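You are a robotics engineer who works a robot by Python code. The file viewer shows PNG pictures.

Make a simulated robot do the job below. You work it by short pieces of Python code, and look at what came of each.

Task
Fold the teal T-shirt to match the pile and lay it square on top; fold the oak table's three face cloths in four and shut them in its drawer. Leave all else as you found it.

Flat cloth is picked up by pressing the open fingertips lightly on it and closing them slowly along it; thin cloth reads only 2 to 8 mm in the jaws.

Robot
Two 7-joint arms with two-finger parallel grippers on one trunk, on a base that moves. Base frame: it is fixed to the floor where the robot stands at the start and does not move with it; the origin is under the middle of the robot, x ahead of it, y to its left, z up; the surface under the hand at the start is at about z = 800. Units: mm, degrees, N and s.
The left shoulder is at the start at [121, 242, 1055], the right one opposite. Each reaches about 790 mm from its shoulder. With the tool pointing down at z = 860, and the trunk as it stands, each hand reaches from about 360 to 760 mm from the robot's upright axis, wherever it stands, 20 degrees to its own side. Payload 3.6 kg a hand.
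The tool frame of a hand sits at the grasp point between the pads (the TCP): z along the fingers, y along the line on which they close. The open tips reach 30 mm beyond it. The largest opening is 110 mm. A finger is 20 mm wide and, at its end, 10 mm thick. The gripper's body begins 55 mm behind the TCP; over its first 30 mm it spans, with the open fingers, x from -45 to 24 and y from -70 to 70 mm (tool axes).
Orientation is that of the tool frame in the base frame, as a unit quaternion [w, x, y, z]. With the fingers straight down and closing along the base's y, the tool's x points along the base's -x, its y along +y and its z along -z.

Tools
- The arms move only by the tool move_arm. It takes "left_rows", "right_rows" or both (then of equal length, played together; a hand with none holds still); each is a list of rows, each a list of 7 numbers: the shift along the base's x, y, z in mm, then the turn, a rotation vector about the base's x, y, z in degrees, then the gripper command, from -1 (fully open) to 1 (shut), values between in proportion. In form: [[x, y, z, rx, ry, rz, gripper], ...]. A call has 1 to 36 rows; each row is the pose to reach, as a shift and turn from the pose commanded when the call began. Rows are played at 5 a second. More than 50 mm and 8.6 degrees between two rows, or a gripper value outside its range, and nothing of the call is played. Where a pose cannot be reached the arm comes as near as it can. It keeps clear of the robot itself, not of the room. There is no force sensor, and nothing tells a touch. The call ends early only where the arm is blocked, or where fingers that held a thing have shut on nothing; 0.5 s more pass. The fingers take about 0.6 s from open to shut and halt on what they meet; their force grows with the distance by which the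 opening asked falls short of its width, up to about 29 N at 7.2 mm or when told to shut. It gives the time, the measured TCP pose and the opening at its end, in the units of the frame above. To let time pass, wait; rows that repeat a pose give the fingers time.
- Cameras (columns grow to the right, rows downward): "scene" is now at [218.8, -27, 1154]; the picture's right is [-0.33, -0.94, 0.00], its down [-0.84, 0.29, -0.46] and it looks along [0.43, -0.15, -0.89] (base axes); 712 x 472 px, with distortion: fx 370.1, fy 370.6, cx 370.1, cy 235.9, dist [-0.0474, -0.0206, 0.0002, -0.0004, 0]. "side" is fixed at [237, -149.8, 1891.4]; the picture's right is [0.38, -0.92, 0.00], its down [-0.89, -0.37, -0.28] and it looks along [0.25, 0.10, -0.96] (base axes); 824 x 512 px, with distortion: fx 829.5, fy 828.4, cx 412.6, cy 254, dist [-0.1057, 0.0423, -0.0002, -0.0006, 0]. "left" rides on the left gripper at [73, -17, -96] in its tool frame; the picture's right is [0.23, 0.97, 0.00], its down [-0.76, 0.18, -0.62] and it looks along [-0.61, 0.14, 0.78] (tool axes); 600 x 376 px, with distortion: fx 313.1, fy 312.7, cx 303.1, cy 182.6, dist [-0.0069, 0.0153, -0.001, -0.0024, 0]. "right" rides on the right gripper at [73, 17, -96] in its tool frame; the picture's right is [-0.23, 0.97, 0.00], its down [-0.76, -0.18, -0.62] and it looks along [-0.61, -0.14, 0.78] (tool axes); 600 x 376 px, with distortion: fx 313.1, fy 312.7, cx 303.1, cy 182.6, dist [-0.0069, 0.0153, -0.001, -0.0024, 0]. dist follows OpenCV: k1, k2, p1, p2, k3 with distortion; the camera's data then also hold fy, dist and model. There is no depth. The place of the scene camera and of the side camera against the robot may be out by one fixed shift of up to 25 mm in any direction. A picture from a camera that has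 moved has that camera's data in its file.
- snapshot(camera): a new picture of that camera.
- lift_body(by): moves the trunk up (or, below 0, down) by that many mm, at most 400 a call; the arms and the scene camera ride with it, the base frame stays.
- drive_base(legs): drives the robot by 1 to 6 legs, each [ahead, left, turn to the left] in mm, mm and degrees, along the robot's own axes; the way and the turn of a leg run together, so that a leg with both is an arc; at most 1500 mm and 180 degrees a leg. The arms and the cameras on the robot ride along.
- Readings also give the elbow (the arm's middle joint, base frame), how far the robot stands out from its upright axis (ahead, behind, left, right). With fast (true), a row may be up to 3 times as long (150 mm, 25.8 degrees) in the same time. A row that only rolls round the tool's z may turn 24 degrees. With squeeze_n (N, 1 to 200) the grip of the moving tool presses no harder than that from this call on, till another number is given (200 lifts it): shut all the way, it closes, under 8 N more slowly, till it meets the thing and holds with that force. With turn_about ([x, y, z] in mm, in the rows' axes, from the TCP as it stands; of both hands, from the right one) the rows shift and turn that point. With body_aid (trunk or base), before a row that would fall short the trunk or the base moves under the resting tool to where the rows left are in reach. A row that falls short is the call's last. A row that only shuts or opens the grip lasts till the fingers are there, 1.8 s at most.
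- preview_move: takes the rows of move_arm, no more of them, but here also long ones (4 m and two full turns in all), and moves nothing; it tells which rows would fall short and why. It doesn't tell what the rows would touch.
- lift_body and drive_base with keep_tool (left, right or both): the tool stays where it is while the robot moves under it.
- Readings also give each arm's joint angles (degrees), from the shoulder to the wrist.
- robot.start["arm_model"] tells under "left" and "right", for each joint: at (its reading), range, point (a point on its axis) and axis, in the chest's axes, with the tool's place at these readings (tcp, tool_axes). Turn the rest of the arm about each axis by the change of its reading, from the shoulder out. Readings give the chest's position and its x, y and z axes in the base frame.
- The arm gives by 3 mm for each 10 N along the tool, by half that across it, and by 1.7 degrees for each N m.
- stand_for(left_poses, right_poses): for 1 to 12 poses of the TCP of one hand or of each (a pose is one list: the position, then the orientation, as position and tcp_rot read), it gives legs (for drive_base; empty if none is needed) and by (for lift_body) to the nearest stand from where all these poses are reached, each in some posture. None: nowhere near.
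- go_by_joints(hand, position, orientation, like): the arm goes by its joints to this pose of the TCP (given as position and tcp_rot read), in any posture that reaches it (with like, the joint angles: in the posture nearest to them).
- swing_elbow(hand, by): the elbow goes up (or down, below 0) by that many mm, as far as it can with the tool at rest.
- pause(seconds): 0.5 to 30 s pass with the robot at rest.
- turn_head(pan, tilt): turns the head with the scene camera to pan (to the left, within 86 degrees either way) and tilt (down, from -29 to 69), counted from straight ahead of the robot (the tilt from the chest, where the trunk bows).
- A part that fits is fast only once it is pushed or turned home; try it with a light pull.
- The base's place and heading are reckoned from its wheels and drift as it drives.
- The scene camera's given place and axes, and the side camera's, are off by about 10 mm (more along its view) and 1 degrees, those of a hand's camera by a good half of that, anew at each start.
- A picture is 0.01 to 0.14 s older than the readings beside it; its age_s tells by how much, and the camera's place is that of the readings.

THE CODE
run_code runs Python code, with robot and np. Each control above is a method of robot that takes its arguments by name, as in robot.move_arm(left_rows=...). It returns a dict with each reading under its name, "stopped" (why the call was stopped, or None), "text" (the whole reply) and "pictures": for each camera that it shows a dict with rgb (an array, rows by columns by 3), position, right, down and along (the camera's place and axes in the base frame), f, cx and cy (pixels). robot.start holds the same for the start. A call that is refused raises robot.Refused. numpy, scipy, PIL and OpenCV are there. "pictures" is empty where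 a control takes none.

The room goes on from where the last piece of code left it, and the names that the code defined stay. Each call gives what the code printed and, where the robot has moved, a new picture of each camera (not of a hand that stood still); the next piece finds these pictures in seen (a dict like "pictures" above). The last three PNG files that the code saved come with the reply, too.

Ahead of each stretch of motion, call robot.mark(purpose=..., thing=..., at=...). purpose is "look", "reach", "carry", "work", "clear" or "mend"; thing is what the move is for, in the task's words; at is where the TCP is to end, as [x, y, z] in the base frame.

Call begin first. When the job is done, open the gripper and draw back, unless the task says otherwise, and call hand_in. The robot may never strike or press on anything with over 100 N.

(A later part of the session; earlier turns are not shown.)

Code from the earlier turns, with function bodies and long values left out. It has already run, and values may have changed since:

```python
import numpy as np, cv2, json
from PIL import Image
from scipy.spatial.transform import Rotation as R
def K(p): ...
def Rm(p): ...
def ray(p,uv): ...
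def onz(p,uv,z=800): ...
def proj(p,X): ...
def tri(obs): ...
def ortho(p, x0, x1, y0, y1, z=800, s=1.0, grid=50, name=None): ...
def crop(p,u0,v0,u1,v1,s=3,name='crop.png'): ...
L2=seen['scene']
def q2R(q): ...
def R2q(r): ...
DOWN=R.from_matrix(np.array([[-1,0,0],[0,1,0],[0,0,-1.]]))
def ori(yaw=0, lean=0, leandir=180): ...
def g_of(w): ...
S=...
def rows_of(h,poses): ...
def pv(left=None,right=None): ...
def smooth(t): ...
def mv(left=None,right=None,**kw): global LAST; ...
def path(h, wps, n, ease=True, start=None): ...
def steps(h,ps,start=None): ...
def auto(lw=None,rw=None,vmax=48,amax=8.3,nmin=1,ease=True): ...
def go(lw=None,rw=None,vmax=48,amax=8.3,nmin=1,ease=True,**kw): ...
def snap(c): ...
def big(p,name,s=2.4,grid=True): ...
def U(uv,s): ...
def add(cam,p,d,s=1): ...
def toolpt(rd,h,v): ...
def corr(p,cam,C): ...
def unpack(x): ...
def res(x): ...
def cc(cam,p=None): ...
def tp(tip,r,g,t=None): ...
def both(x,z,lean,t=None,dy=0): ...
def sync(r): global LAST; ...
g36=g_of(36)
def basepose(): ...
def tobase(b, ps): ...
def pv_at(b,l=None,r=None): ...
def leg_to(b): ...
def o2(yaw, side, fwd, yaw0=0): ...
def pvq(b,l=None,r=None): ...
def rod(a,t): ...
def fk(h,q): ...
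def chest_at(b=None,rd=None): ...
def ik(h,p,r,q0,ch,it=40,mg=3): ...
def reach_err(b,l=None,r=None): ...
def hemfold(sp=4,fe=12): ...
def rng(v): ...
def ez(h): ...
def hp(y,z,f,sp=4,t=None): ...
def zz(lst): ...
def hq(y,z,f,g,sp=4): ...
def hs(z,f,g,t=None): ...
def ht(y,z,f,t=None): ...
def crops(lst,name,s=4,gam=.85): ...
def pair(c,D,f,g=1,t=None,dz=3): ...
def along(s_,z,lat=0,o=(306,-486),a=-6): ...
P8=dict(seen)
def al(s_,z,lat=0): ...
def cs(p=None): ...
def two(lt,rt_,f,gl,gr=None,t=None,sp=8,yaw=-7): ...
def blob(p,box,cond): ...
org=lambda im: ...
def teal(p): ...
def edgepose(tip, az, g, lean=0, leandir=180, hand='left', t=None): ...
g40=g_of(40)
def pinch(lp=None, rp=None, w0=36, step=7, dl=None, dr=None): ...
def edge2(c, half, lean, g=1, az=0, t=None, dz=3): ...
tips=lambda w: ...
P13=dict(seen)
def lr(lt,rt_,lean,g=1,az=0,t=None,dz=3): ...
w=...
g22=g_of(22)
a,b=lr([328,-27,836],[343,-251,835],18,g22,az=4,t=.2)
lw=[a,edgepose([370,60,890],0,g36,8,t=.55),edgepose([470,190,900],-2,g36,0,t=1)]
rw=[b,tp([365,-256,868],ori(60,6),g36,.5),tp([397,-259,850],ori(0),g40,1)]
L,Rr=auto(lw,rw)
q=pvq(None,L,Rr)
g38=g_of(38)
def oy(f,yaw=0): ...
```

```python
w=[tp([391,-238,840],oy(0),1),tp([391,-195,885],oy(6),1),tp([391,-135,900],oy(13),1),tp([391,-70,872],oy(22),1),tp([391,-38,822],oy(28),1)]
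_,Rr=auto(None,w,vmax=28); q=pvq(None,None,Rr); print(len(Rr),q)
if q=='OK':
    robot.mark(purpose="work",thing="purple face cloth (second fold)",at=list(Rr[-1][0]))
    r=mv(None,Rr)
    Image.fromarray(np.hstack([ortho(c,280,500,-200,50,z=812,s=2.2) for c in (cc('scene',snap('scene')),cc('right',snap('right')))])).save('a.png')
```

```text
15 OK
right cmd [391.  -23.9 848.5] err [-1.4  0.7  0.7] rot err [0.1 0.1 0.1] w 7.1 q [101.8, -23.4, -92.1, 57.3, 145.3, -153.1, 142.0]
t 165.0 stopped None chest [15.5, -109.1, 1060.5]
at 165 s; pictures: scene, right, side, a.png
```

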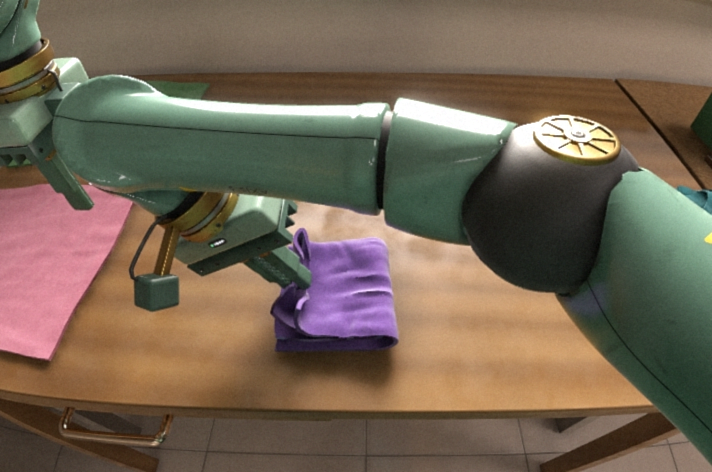

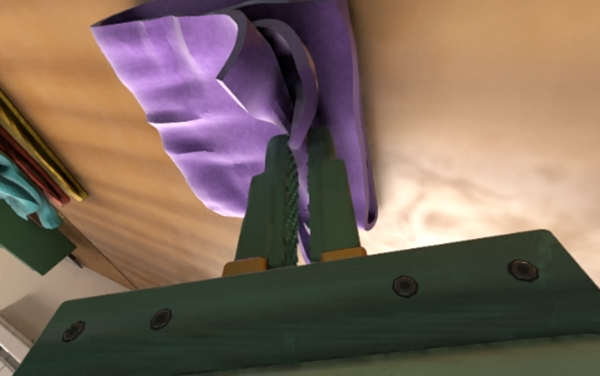

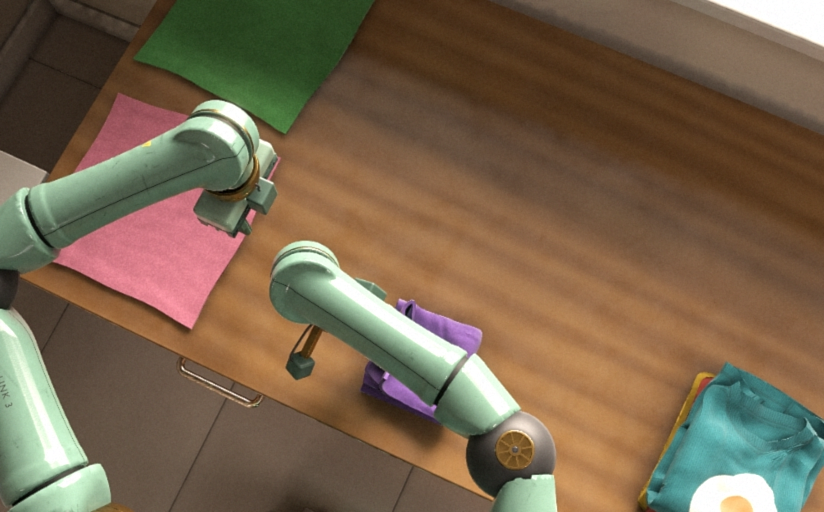

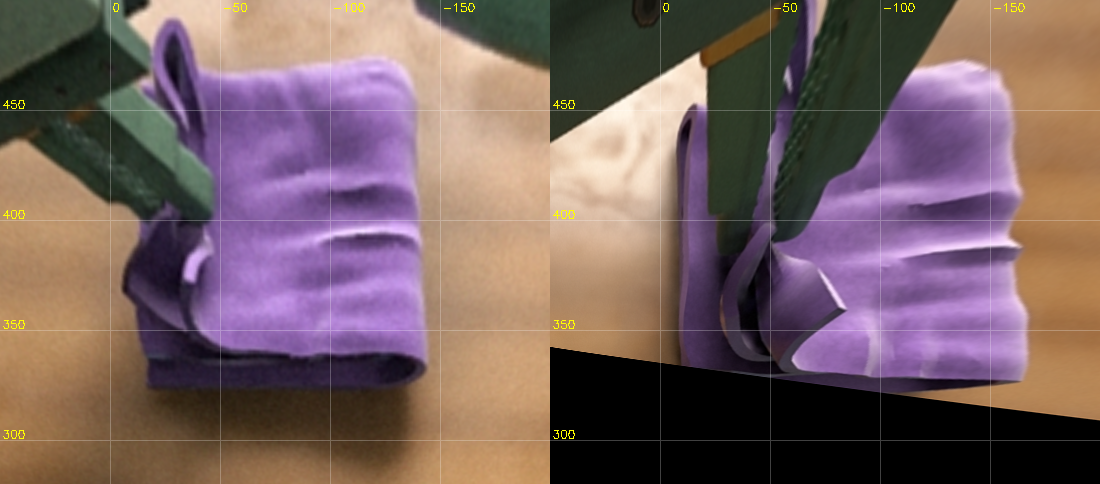

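```python
g24=g_of(24)
robot.mark(purpose="clear",thing="purple face cloth",at=[400,0,910])
r=mv(None,[tp([391,-36,824],oy(27),g24)])
w=[tp([391,-12,828],oy(17),g24),tp([391,10,838],oy(8),g24),tp([410,0,890],oy(0,15),g36)]
_,Rr=auto(None,w,vmax=22); q=pvq(None,None,Rr); print(len(Rr),q)
if q=='OK':
    r=mv(None,Rr)
    Image.fromarray(np.hstack([ortho(c,280,500,-200,50,z=814,s=2.2) for c in (cc('scene',snap('scene')),cc('right',snap('right')))])).save('a.png')
```

```text
right cmd [391.  -22.4 850.7] err [-0.2  0.8  0.4] rot err [ 0.   0.1 -0. ] w 24.1 q [101.9, -23.2, -91.3, 57.4, 144.7, -152.7, 141.5]
t 165.6 stopped None chest [16.1, -109.2, 1060.1]
7 OK
right cmd [410.   0. 920.] err [-1.4  0.9  0.9] rot err [-0.1 -0.1  0.3] w 36.4 q [102.4, -12.3, -73.3, 71.0, 129.1, -133.1, 113.2]
t 167.5 stopped None chest [16.6, -109.0, 1059.2]
at 167 s; pictures: scene, right, side, a.png
```

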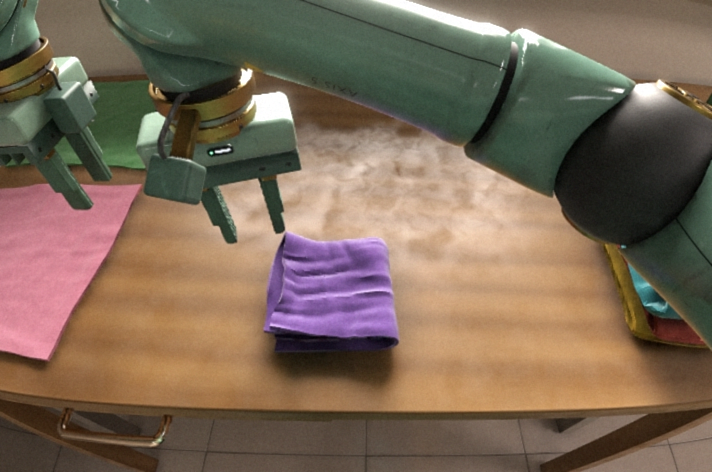

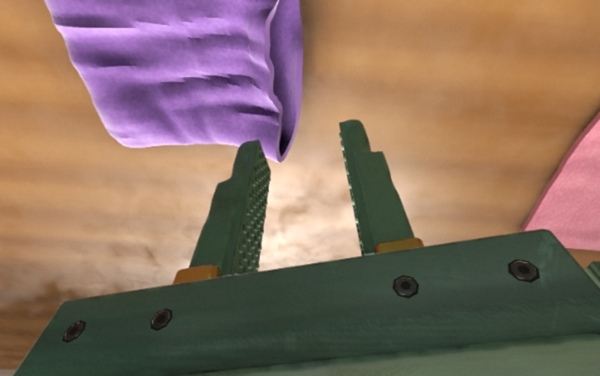

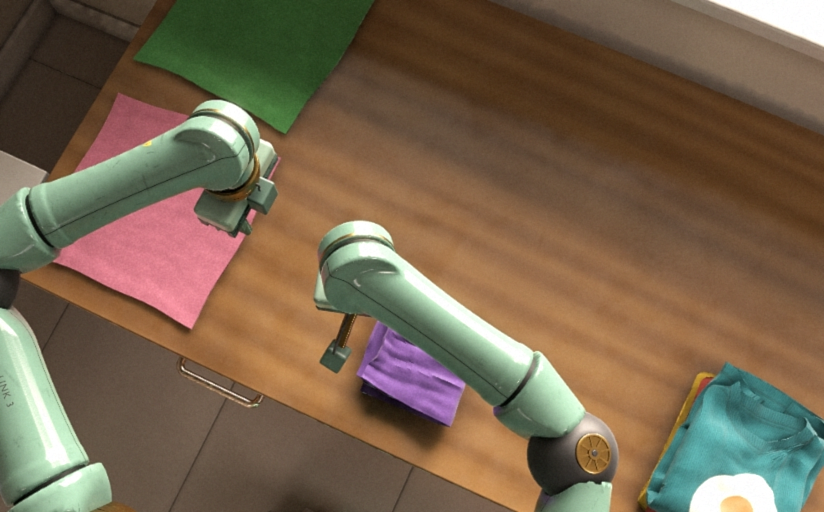

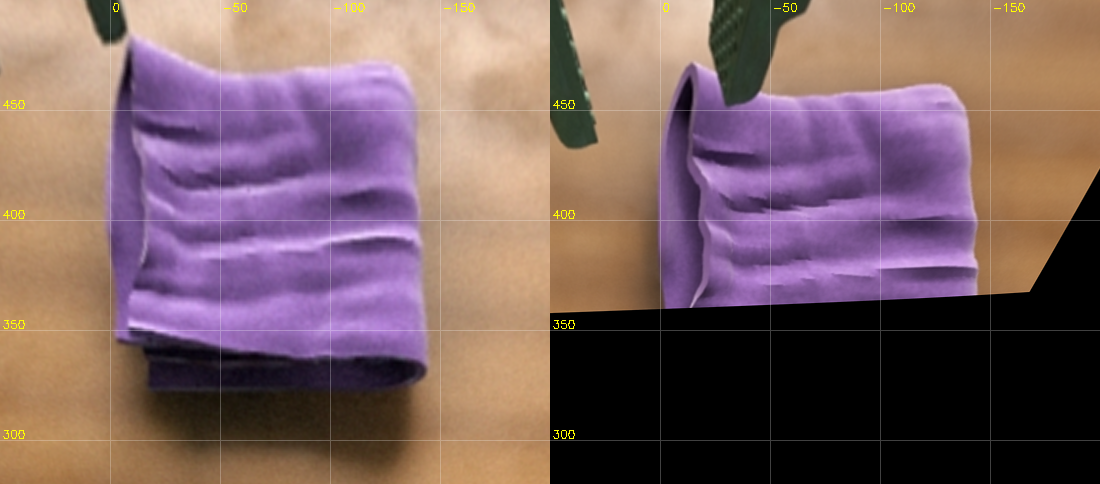

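```python
P14=dict(seen)
c2=cc('scene',L2); sd=cc('side',P14['side'])
X,e=tri([(c2,(335,232)),(sd,(49,172))]); print('white corner',X,e)
zw=X[2]
print('edge',onz(c2,[(335,232),(200,280),(135,303)],zw).round(0).tolist(),'crate base',onz(c2,[(247,152),(185,165)],zw).round(0).tolist(),'tray',onz(c2,[(250,240),(170,268)],zw).round(0).tolist())
Xc=onz(c2,[(247,152)],zw)[0]; d=ray(c2,(243,118))[0]; o=c2['position']; print('crate top z',(o+d*np.hypot(*(Xc-o)[:2])/np.hypot(*d[:2]))[2])
Image.fromarray(np.hstack([ortho(c,280,920,160,540,z=807,s=1.5) for c in (cc('side',P8['side']),cc('scene',P13['scene']))])).save('a.png')
st=zz([lr([584,474,850],[582,240,850],0),lr([584,474,806],[582,240,806],0),lr([460,478,900],[460,243,900],12),lr([348,481,820],[346,246,820],22)])
f2=[tp([392,243,850],oy(-4),1),tp([392,243,801],oy(-4),1),tp([392,360,900],oy(13),1),tp([392,470,822],oy(25),1)]
f2l=[tp([392,480,850],oy(4),1),tp([392,480,807],oy(4),1),tp([392,360,900],oy(-13),1),tp([392,255,826],oy(-25),1)]
for b in ([-45,200,15],[-60,200,15],[-60,200,20],[-60,170,20],[-70,220,12]):
    print(b,np.round(reach_err(b,*st)),np.round(reach_err(b,None,f2)),np.round(reach_err(b,f2l,None)))
```

```text
white corner [449.888 535.426 795.229] [1.7 1.7]
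edge [[449.0, 537.0, 795.0], [226.0, 552.0, 795.0], [136.0, 559.0, 795.0]] crate base [[426.0, 904.0, 795.0], [291.0, 924.0, 795.0]] tray [[321.0, 598.0, 795.0], [194.0, 604.0, 795.0]]
crate top z 876.1122593709696
[-45, 200, 15] [0. 0.] [78.] [0.]
[-60, 200, 15] [0. 0.] [85.] [0.]
[-60, 200, 20] [9. 0.] [43.] [9.]
[-60, 170, 20] [10.  0.] [74.] [0.]
[-70, 220, 12] [0. 0.] [84.] [0.]
at 167 s; pictures: a.png
```

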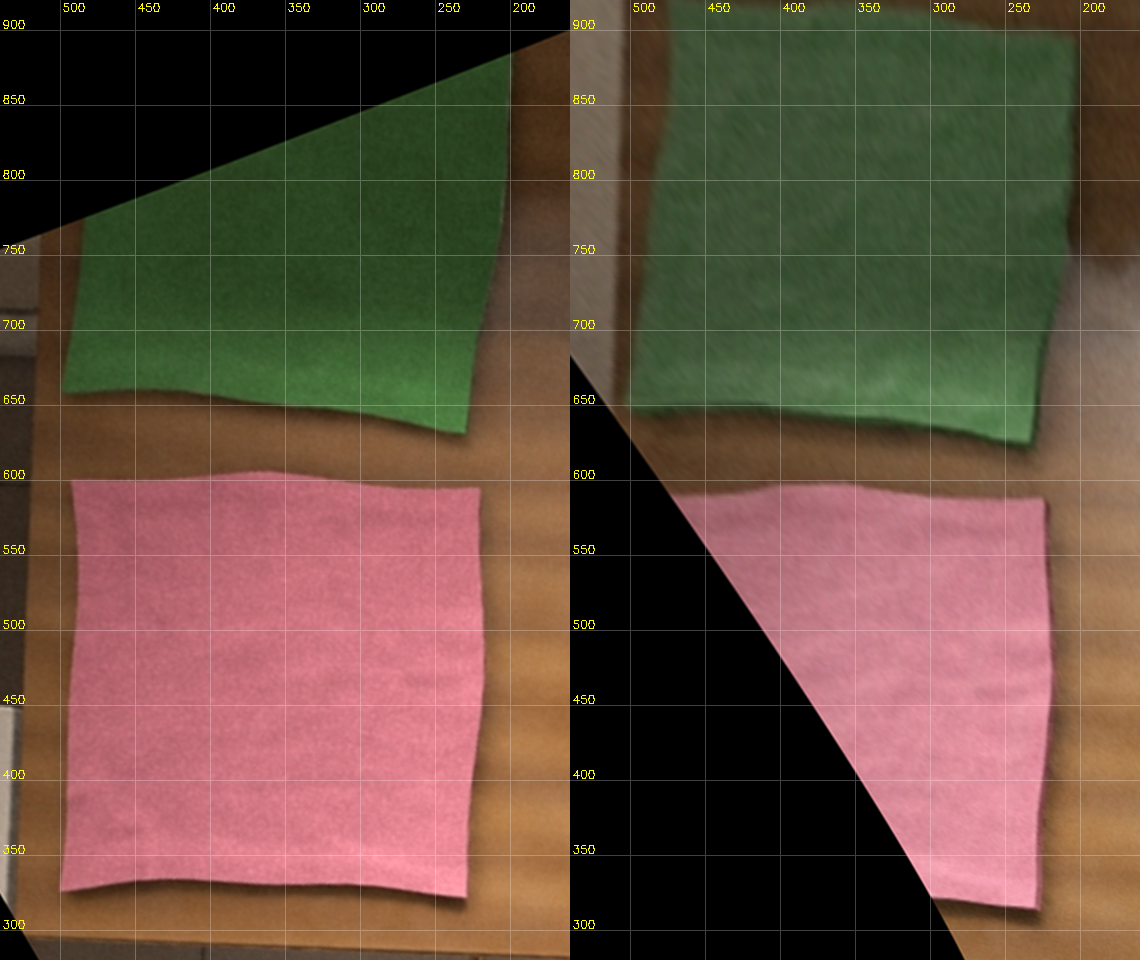

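```python
robot.mark(purpose="reach",thing="pink face cloth (far corners)",at=[578,476,880])
r=robot.drive_base(legs=[leg_to([-55,200,15])]); sync(r)
lw=[lr([577,476,850],[574,243,850],0,g36,az=-1)[0]]; rw=[lr([577,476,850],[574,243,850],0,g36,az=-1)[1]]
L,Rr=auto(lw,rw); q=pvq(None,L,Rr); print(len(L),q)
if q=='OK':
    r=mv(L,Rr)
    Image.fromarray(np.hstack([ortho(c,290,680,180,540,z=z,s=1.4) for c,z in ((cc('left',snap('left')),810),(cc('scene',snap('scene')),807),(cc('right',snap('right')),805))])).save('a.png')
```

```text
base [-56.0, 204.4, 15.2] L [386.8, 653.4, 929.6] R [386.1, 454.1, 920.3] chest [43.8, 232.2, 1059.1] stopped None
9 OK
left cmd [577. 476. 883.] err [-0.4 -0.2 -0.2] rot err [-0.  -0.2  0. ] w 35.7 q [108.5, 6.6, -89.7, 44.4, 127.3, -111.8, -31.9]
right cmd [574. 243. 877.] err [ 0.  -0.9  0.1] rot err [0.2 0.2 0. ] w 36.4 q [90.7, 19.5, -60.3, 76.3, 122.7, -139.8, 29.4]
t 172.2 stopped None chest [43.9, 232.0, 1058.7]
at 172 s; pictures: scene, right, left, side, a.png
```

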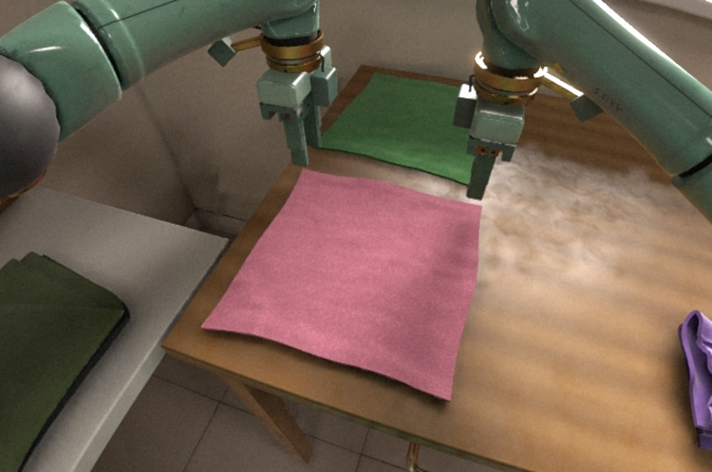

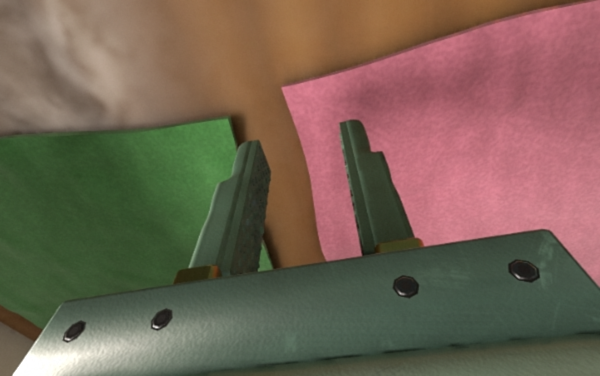

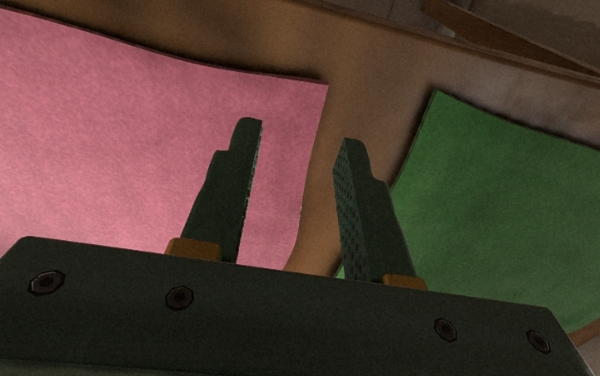

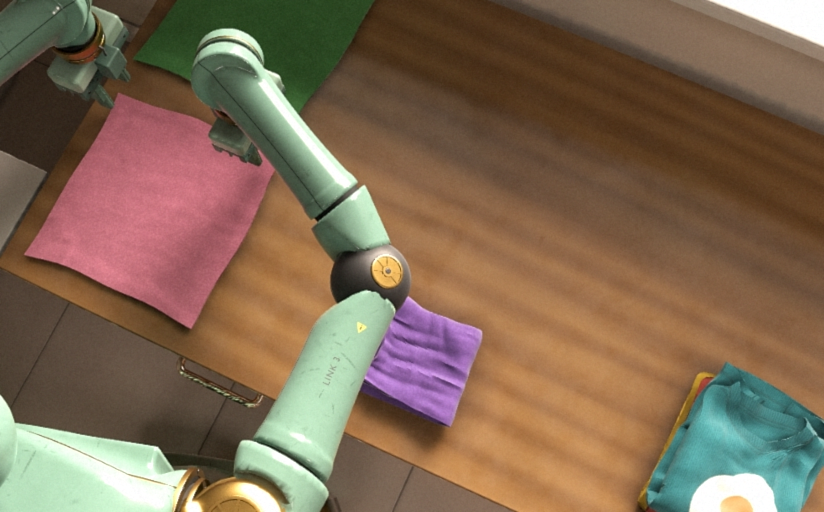

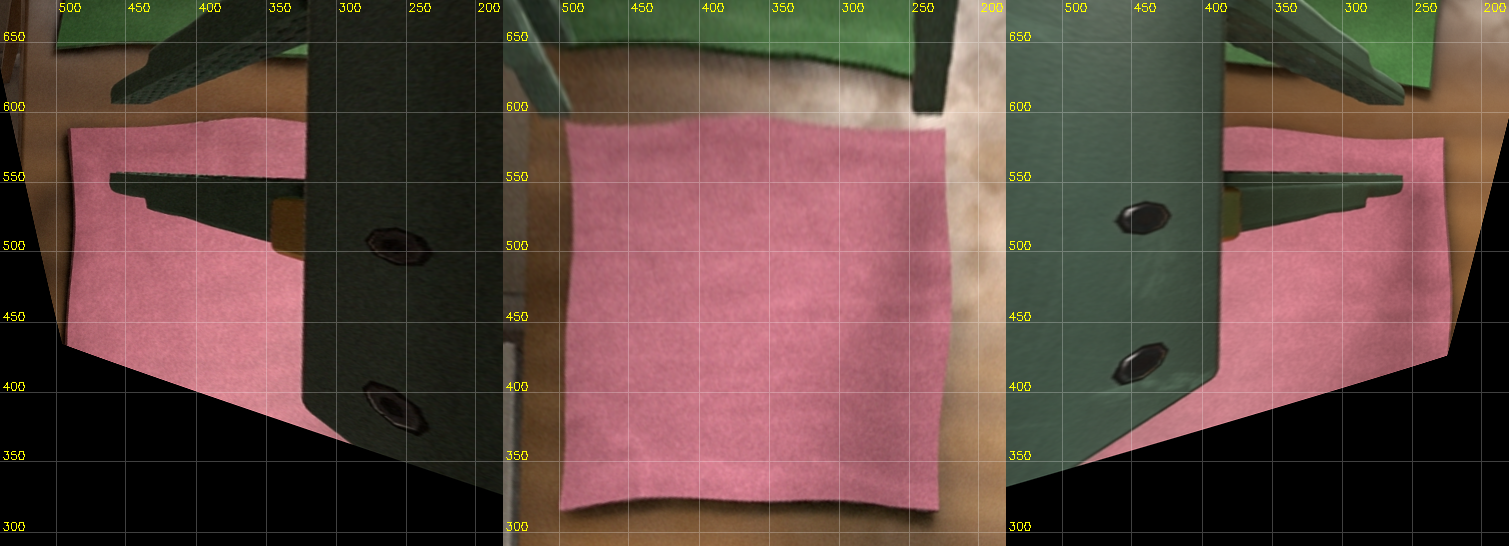

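```python
a1,b1_=lr([574,471,820],[567,246,820],0,g36,az=-1,t=.55); a2,b2_=lr([574,471,803.3],[567,246,803.3],0,g36,az=-1,t=1)
r=go([a1,a2],[b1_,b2_],nmin=4); print(ez('left'),ez('right'))
if 1.2<ez('left')<6 and 1.2<ez('right')<6:
    r=pinch(1,1,36,dl=[-9,0,0],dr=[-9,0,0])
    Image.fromarray(ortho(cc('scene',snap('scene')),290,680,180,540,z=807,s=2)).save('a.png')
```

```text
left cmd [574.  471.  836.3] err [-0.7 -0.4  2.5] rot err [-0.1 -0.1  0. ] w 35.4 q [103.9, 6.9, -89.9, 45.9, 122.1, -106.6, -33.3]
right cmd [567.  246.  830.3] err [-0.2 -0.8  3.1] rot err [ 0.4  0.2 -0.1] w 36.0 q [84.5, 19.0, -59.1, 77.6, 114.5, -135.2, 25.9]
t 173.4 stopped None chest [43.1, 231.4, 1059.2]
2.5 3.1000000000000227
left cmd [565.  471.  836.3] err [ 0.2 -1.2  2.2] rot err [-0.1 -0.1  0. ] w 6.1 q [104.1, 9.3, -90.1, 51.0, 122.3, -106.5, -30.6]
right cmd [558.  246.  830.3] err [-0.5 -0.7  3.2] rot err [ 0.4 -0.2  0. ] w 4.1 q [84.3, 20.1, -60.1, 80.9, 115.2, -135.0, 28.1]
t 174.8 stopped None chest [43.6, 231.4, 1058.8]
at 175 s; pictures: scene, right, left, side, a.png
```

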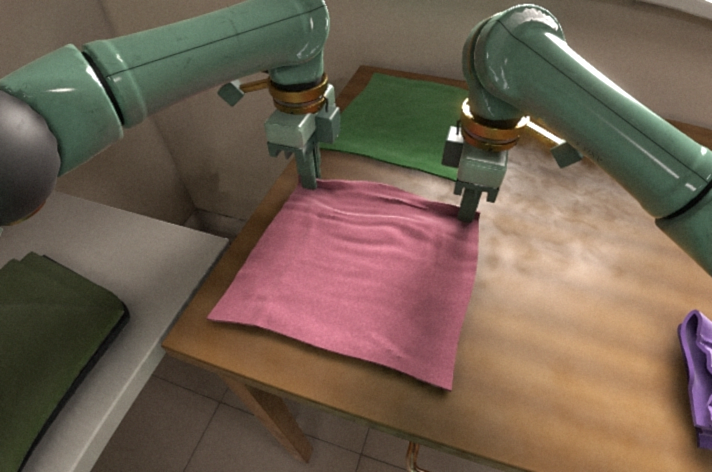

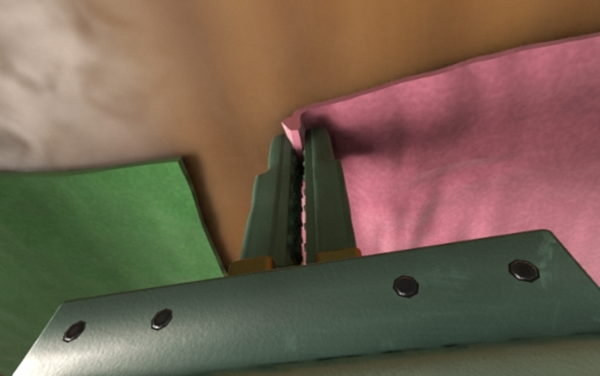

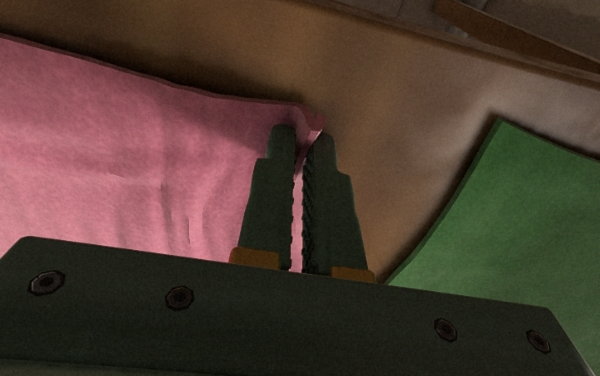

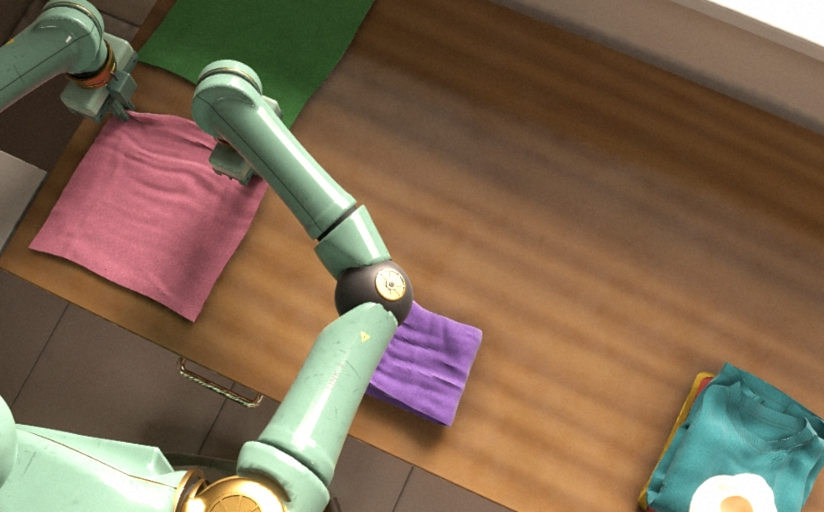

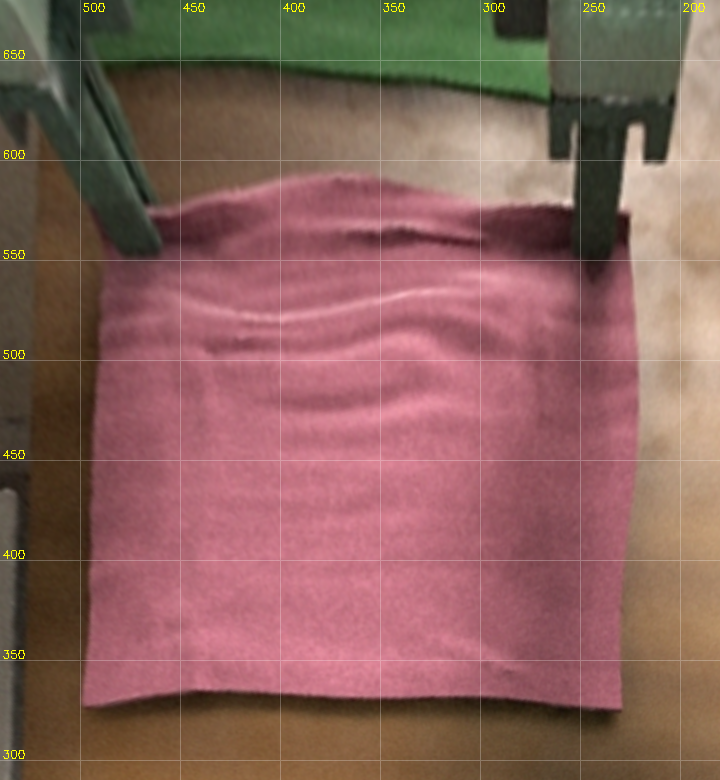

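```python
w=[lr([555,471,842],[548,246,842],2,az=-1),lr([515,472,888],[509,246,888],7,az=-1),lr([455,473,903],[449,248,903],13,az=-1),lr([388,475,874],[382,249,874],20,az=-1),lr([352,476,821],[346,251,821],24,az=-1)]
L,Rr=auto(*zz(w),vmax=30); q=pvq(None,L,Rr); print(len(L),q)
if q=='OK':
    robot.mark(purpose="work",thing="pink face cloth (first fold)",at=list(L[-1][0]))
    r=mv(L,Rr)
    Image.fromarray(np.hstack([ortho(c,290,510,190,540,z=812,s=1.8) for c in (cc('scene',snap('scene')),cc('side',snap('side')))])).save('a.png')
```

```text
14 OK
left cmd [339.8 476.2 851.4] err [-0.2 -0.4  0.4] rot err [-0.2  0.1  0.2] w 5.8 q [105.6, 51.0, -95.8, 139.0, 90.2, -94.8, 13.8]
right cmd [333.8 251.2 845.4] err [-0.2 -0.3  0.1] rot err [0.3 0.2 0.1] w 4.1 q [101.8, 16.7, -94.1, 135.4, 115.3, -134.1, 92.7]
t 178.1 stopped None chest [43.7, 231.8, 1059.3]
at 178 s; pictures: scene, right, left, side, a.png
```

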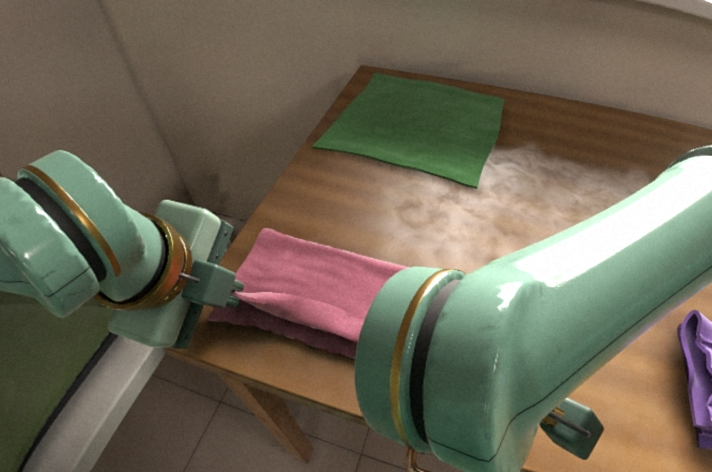

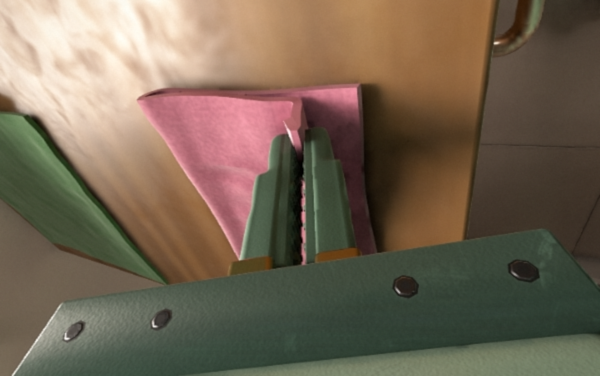

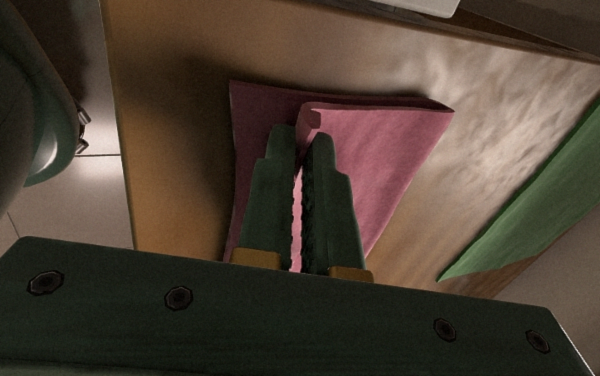

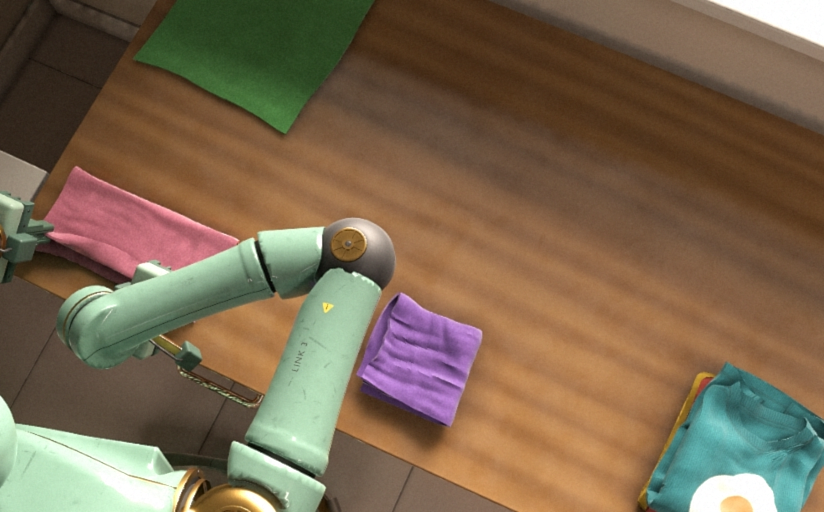

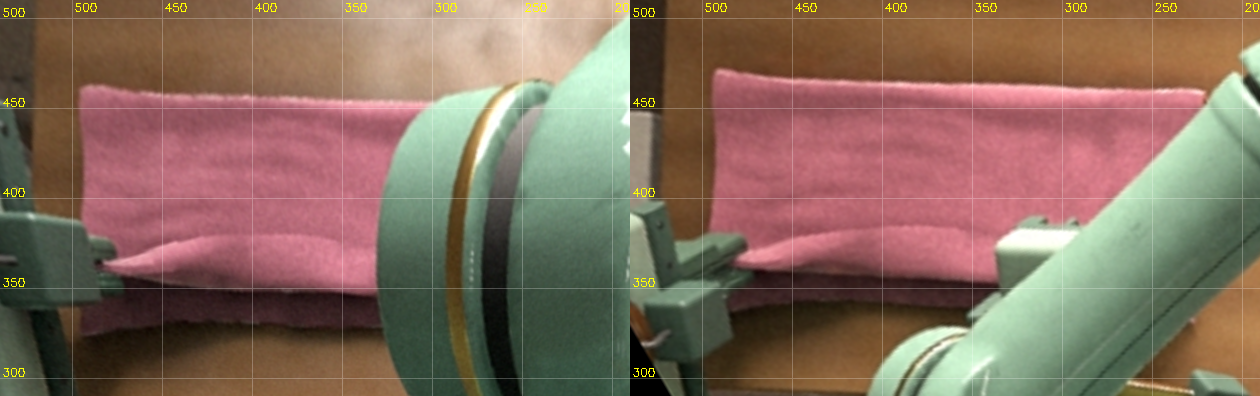

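```python
robot.mark(purpose="clear",thing="pink face cloth",at=[325,476,865])
a,b=lr([350,476,822],[344,251,822],23,g22,az=-1); r=mv([a],[b])
a,b=lr([326,476,828],[320,251,828],14,g22,az=-1,t=.2)
lw=[a,tp([345,420,872],ori(-65,6),g36,.5),tp([390,247,855],oy(-3),g38,1)]
rw=[b,edgepose([360,170,880],-1,g36,5,hand='right',t=.5),edgepose([480,20,910],-5,g36,0,hand='right',t=1)]
L,Rr=auto(lw,rw); q=pvq(None,L,Rr); print(len(L),q)
if q=='OK':
    robot.mark(purpose="reach",thing="pink face cloth (right end)",at=list(L[-1][0]))
    r=mv(L,Rr)
    Image.fromarray(np.hstack([ortho(c,290,510,190,540,z=z,s=1.8) for c,z in ((cc('scene',snap('scene')),812),(cc('left',snap('left')),815))])).save('a.png')
```

```text
left cmd [338.3 476.2 852.6] err [-0.2 -0.9 -0.4] rot err [ 0.1 -0.2  0.2] w 21.8 q [106.1, 50.6, -95.9, 139.0, 91.4, -95.4, 14.1]
right cmd [332.3 251.2 846.6] err [-0.1 -0.4  0.4] rot err [0.1 0.1 0.1] w 22.1 q [101.9, 16.7, -93.6, 135.2, 116.2, -133.7, 92.1]
t 178.9 stopped None chest [43.7, 231.8, 1059.3]
20 OK
left cmd [390.  245.4 885. ] err [-0.2 -1.   0.1] rot err [0.3 0.1 0.3] w 38.8 q [129.4, -5.4, -108.9, 92.4, 137.8, -86.5, 100.2]
right cmd [480.  20. 940.] err [-0.6 -0.6  0. ] rot err [0.3 0.2 0.2] w 36.0 q [96.1, 65.5, -62.5, 117.2, 147.3, -138.0, 33.9]
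t 183.4 stopped None chest [43.7, 231.4, 1059.2]
at 183 s; pictures: scene, right, left, side, a.png
```

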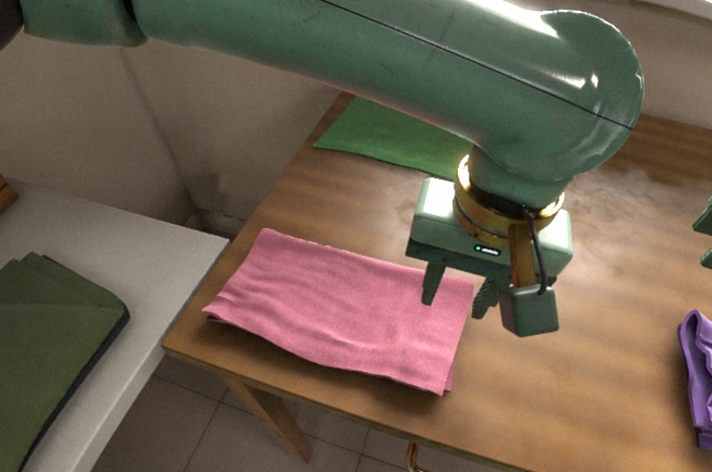

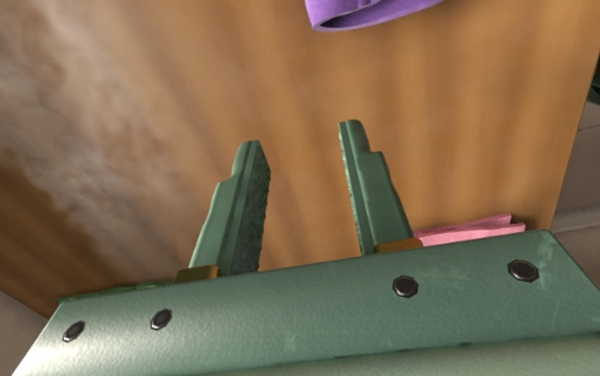

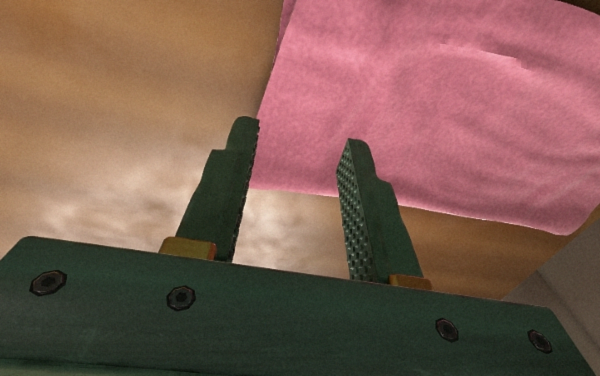

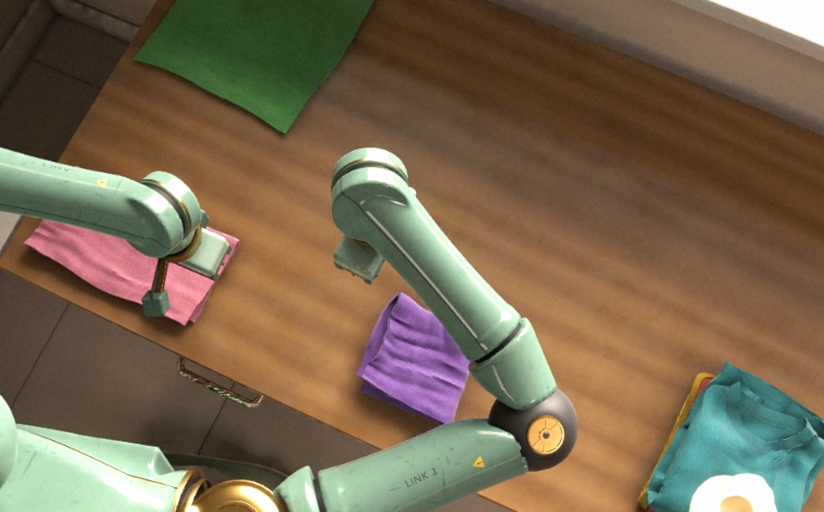

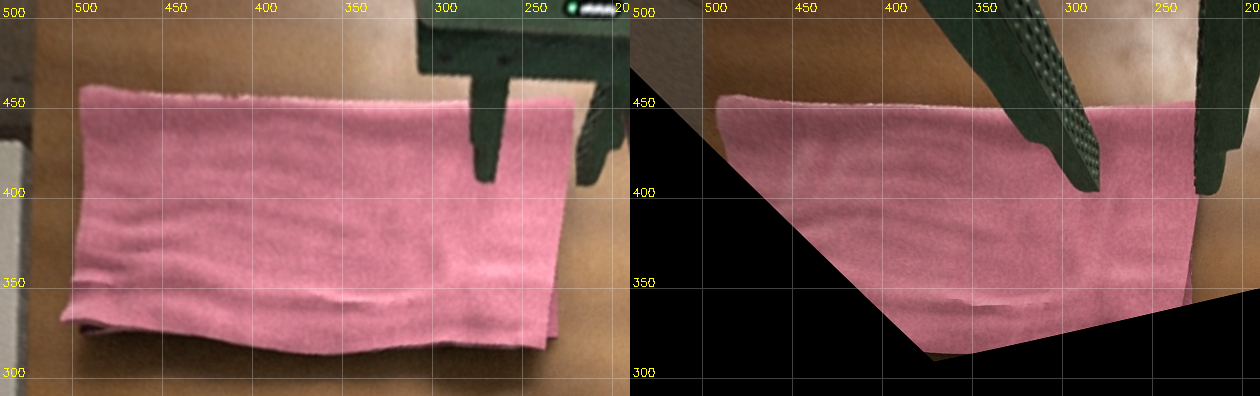

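```python
r=go([tp([385,242,826],oy(-4,-3),g38,.55),tp([385,242,807],oy(-4,-3),g38,1)],None,nmin=4); print(ez('left'))
if 1.2<ez('left')<6:
    r=pinch(1,None,38,dl=[0,8,0])
    Image.fromarray(np.hstack([ortho(c,290,510,190,540,z=z,s=1.8) for c,z in ((cc('scene',snap('scene')),812),(cc('left',snap('left')),815))])).save('a.png')
```

```text
left cmd [384.9 239.9 836.9] err [-0.4 -0.9  1.1] rot err [ 0.1 -0.   0.1] w 38.8 q [124.3, -7.8, -111.8, 92.7, 130.8, -82.9, 99.3]
t 184.5 stopped None chest [43.7, 231.5, 1059.2]
1.0730784922052408
at 185 s; pictures: scene, left, side
```

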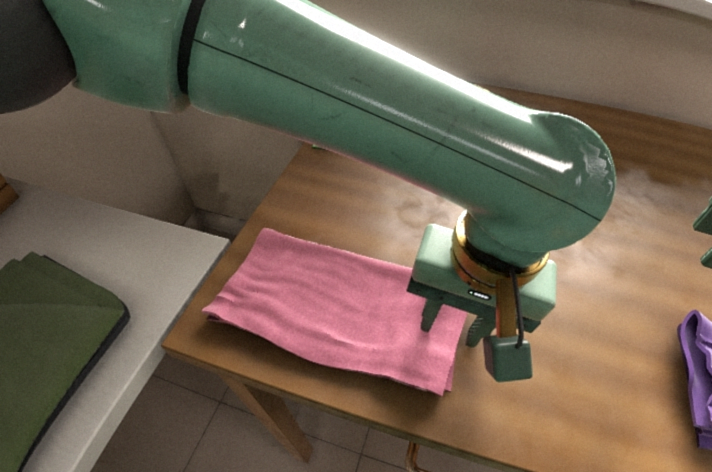

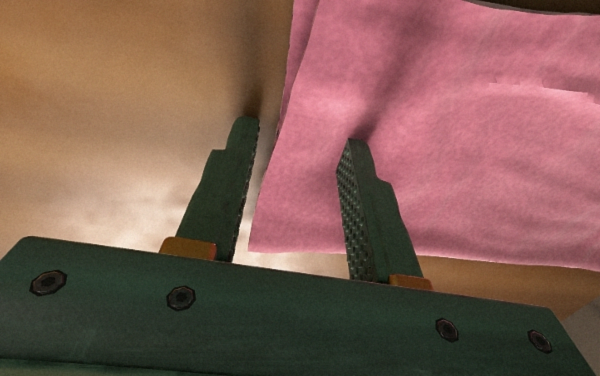

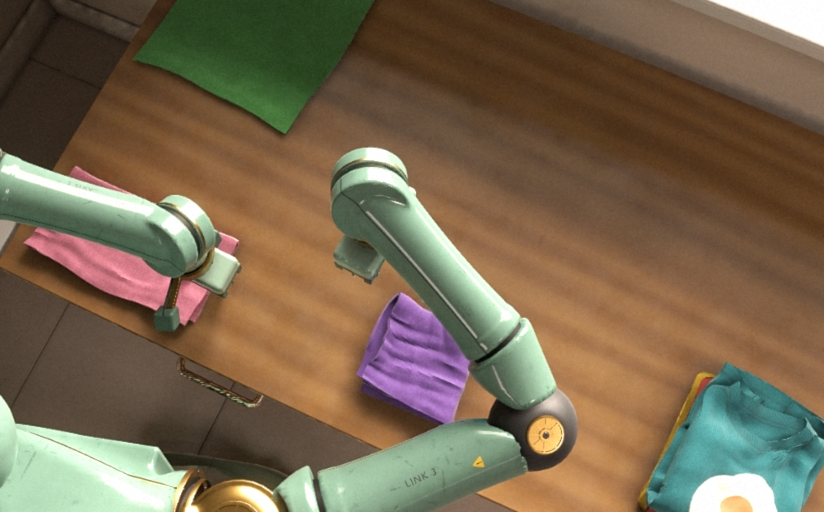

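```python
p0=S['left']['p']+[0,0,-1.8]; ws=[38,31,24,17,10,0,0]
r=mv([(p0+[0,min(8,1.6*i),0],S['left']['r'],g_of(w)) for i,w in enumerate(ws)],None)
Image.fromarray(np.hstack([ortho(c,290,510,190,540,z=z,s=1.8) for c,z in ((cc('scene',snap('scene')),812),(cc('left',snap('left')),815))])).save('a.png')
```

```text
left cmd [384.9 247.9 835.1] err [-0.3 -1.3  3.2] rot err [ 0.  -0.2  0. ] w 10.2 q [124.4, -6.3, -112.0, 94.0, 130.1, -82.6, 99.0]
t 186.2 stopped None chest [43.4, 231.3, 1059.3]
at 186 s; pictures: scene, left, side, a.png
```

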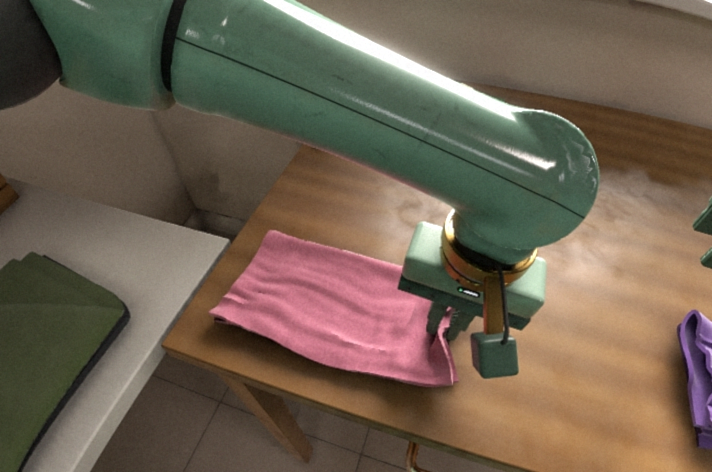

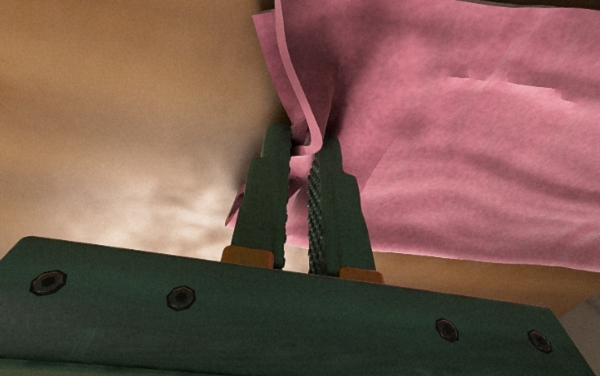

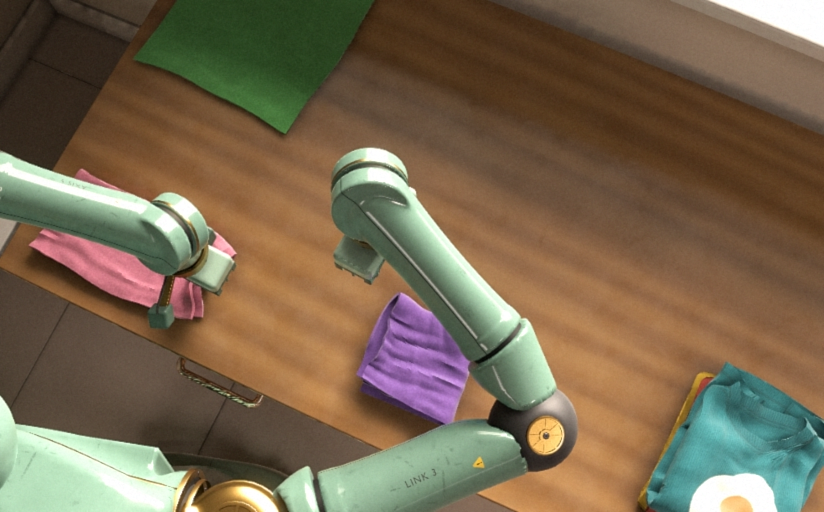

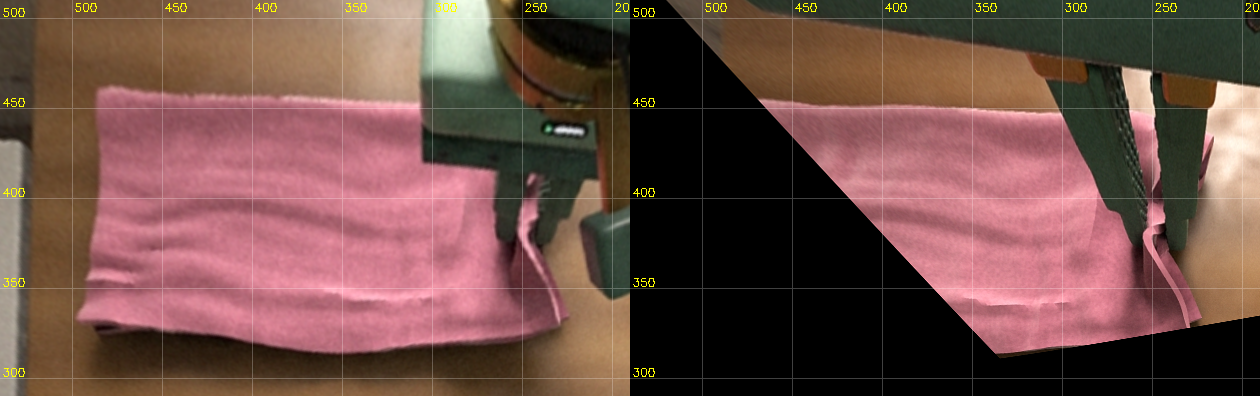

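```python
w=[tp([385,260,845],oy(0,-3),1),tp([386,302,890],oy(6,-3),1),tp([387,362,905],oy(14,-3),1),tp([388,424,877],oy(24,-2),1),tp([389,455,826],oy(32,-2),1)]
L,_=auto(w,None,vmax=28); q=pvq(None,L,None); print(len(L),q)
if q=='OK':
    robot.mark(purpose="work",thing="pink face cloth (second fold)",at=list(L[-1][0]))
    r=mv(L,None); print(r['left_elbow'])
    Image.fromarray(np.hstack([ortho(c,290,510,300,540,z=z,s=2.2) for c,z in ((cc('scene',snap('scene')),812),(cc('left',snap('left')),815))])).save('a.png')
```

```text
15 OK
left cmd [389.6 470.9 851.4] err [ 0.2 -0.1  0.2] rot err [ 0.1  0.1 -0.1] w 9.9 q [106.2, 49.0, -97.0, 105.6, 136.1, -75.8, 52.9]
t 189.6 stopped None chest [43.8, 231.8, 1059.2]
[159.0, 737.9, 1049.0]
at 190 s; pictures: scene, left, side, a.png
```

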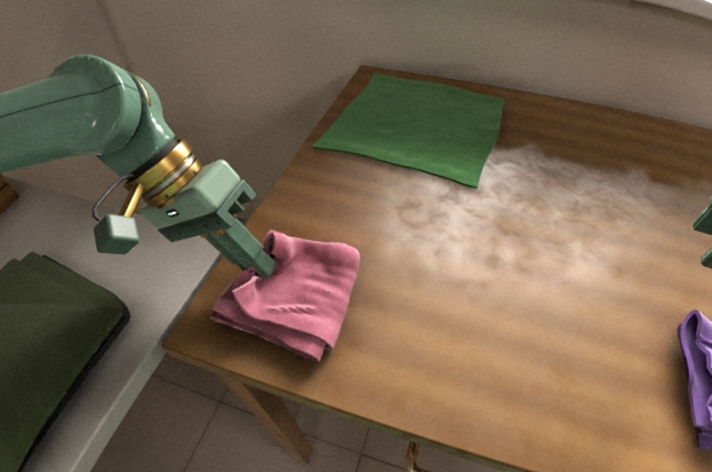

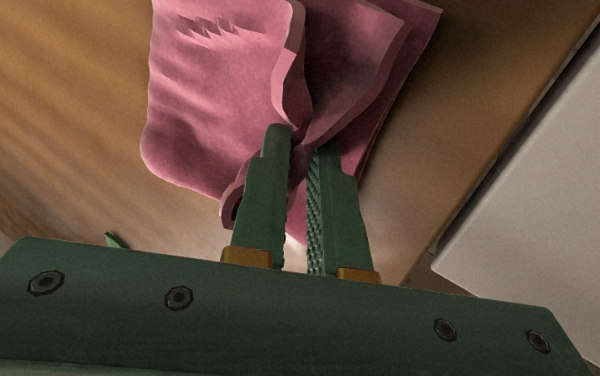

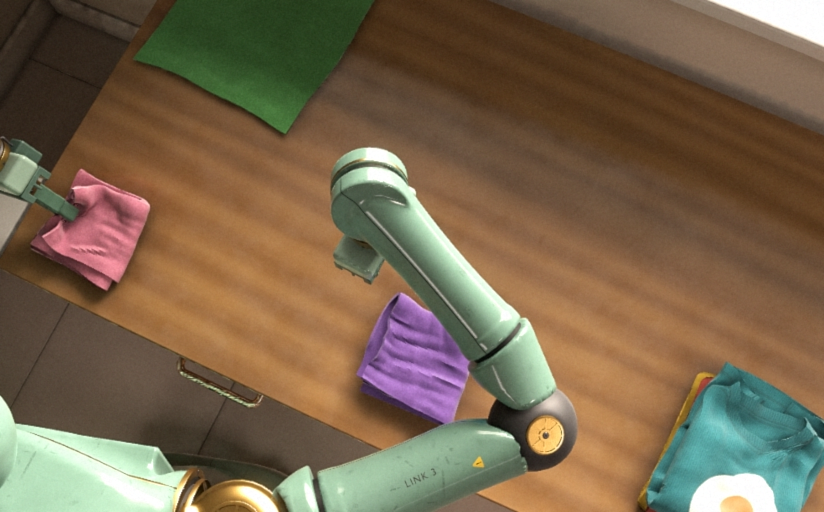

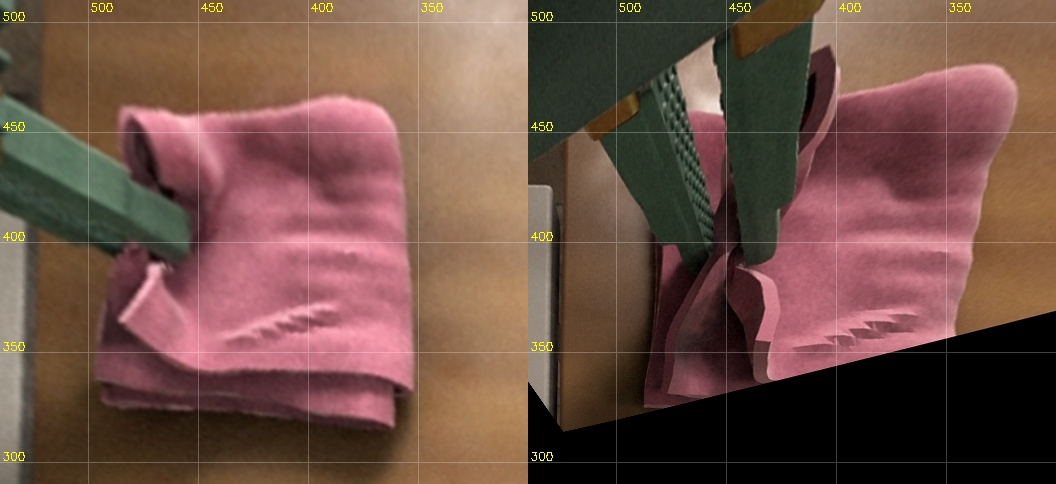

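```python
robot.mark(purpose="clear",thing="pink face cloth",at=[400,505,905])
r=mv([tp([389,457,828],oy(31,-2),g24)],None)
w=[tp([389,484,829],oy(24,-2),g24),tp([391,508,838],oy(16,-2),g24),tp([420,505,885],oy(5,-15),g36)]
L,_=auto(w,None,vmax=22); q=pvq(None,L,None); print(len(L),q)
if q=='OK': r=mv(L,None)
PK=snap('scene'); Image.fromarray(ortho(cc('scene',PK),290,510,300,540,z=815,s=2.5)).save('a.png')
gs=zz([lr([664,480,850],[638,250,850],0,g36,az=-5),lr([672,480,806],[646,250,806],0,g36,az=-5),lr([620,450,1075],[594,220,1075],30,g36,az=-5)])
for b in ([30,200,15],[40,200,12],[50,200,8]): print(b,pvq(b,*gs))
```

```text
left cmd [389.5 472.4 853.7] err [-0.  -0.2  0.1] rot err [ 0.  -0.1 -0. ] w 23.8 q [106.9, 49.1, -97.2, 106.0, 135.6, -76.2, 53.8]
t 190.5 stopped None chest [43.8, 231.7, 1059.2]
6 OK
left cmd [420.7 507.5 914.9] err [-0.3 -0.3  0.6] rot err [ 0.  -0.1  0.2] w 36.0 q [122.6, 38.6, -102.2, 99.7, 137.1, -100.4, 59.9]
t 192.3 stopped None chest [43.8, 232.0, 1059.2]
[30, 200, 15] OK
[40, 200, 12] OK
[50, 200, 8] OK
at 192 s; pictures: scene, left, side, a.png
```

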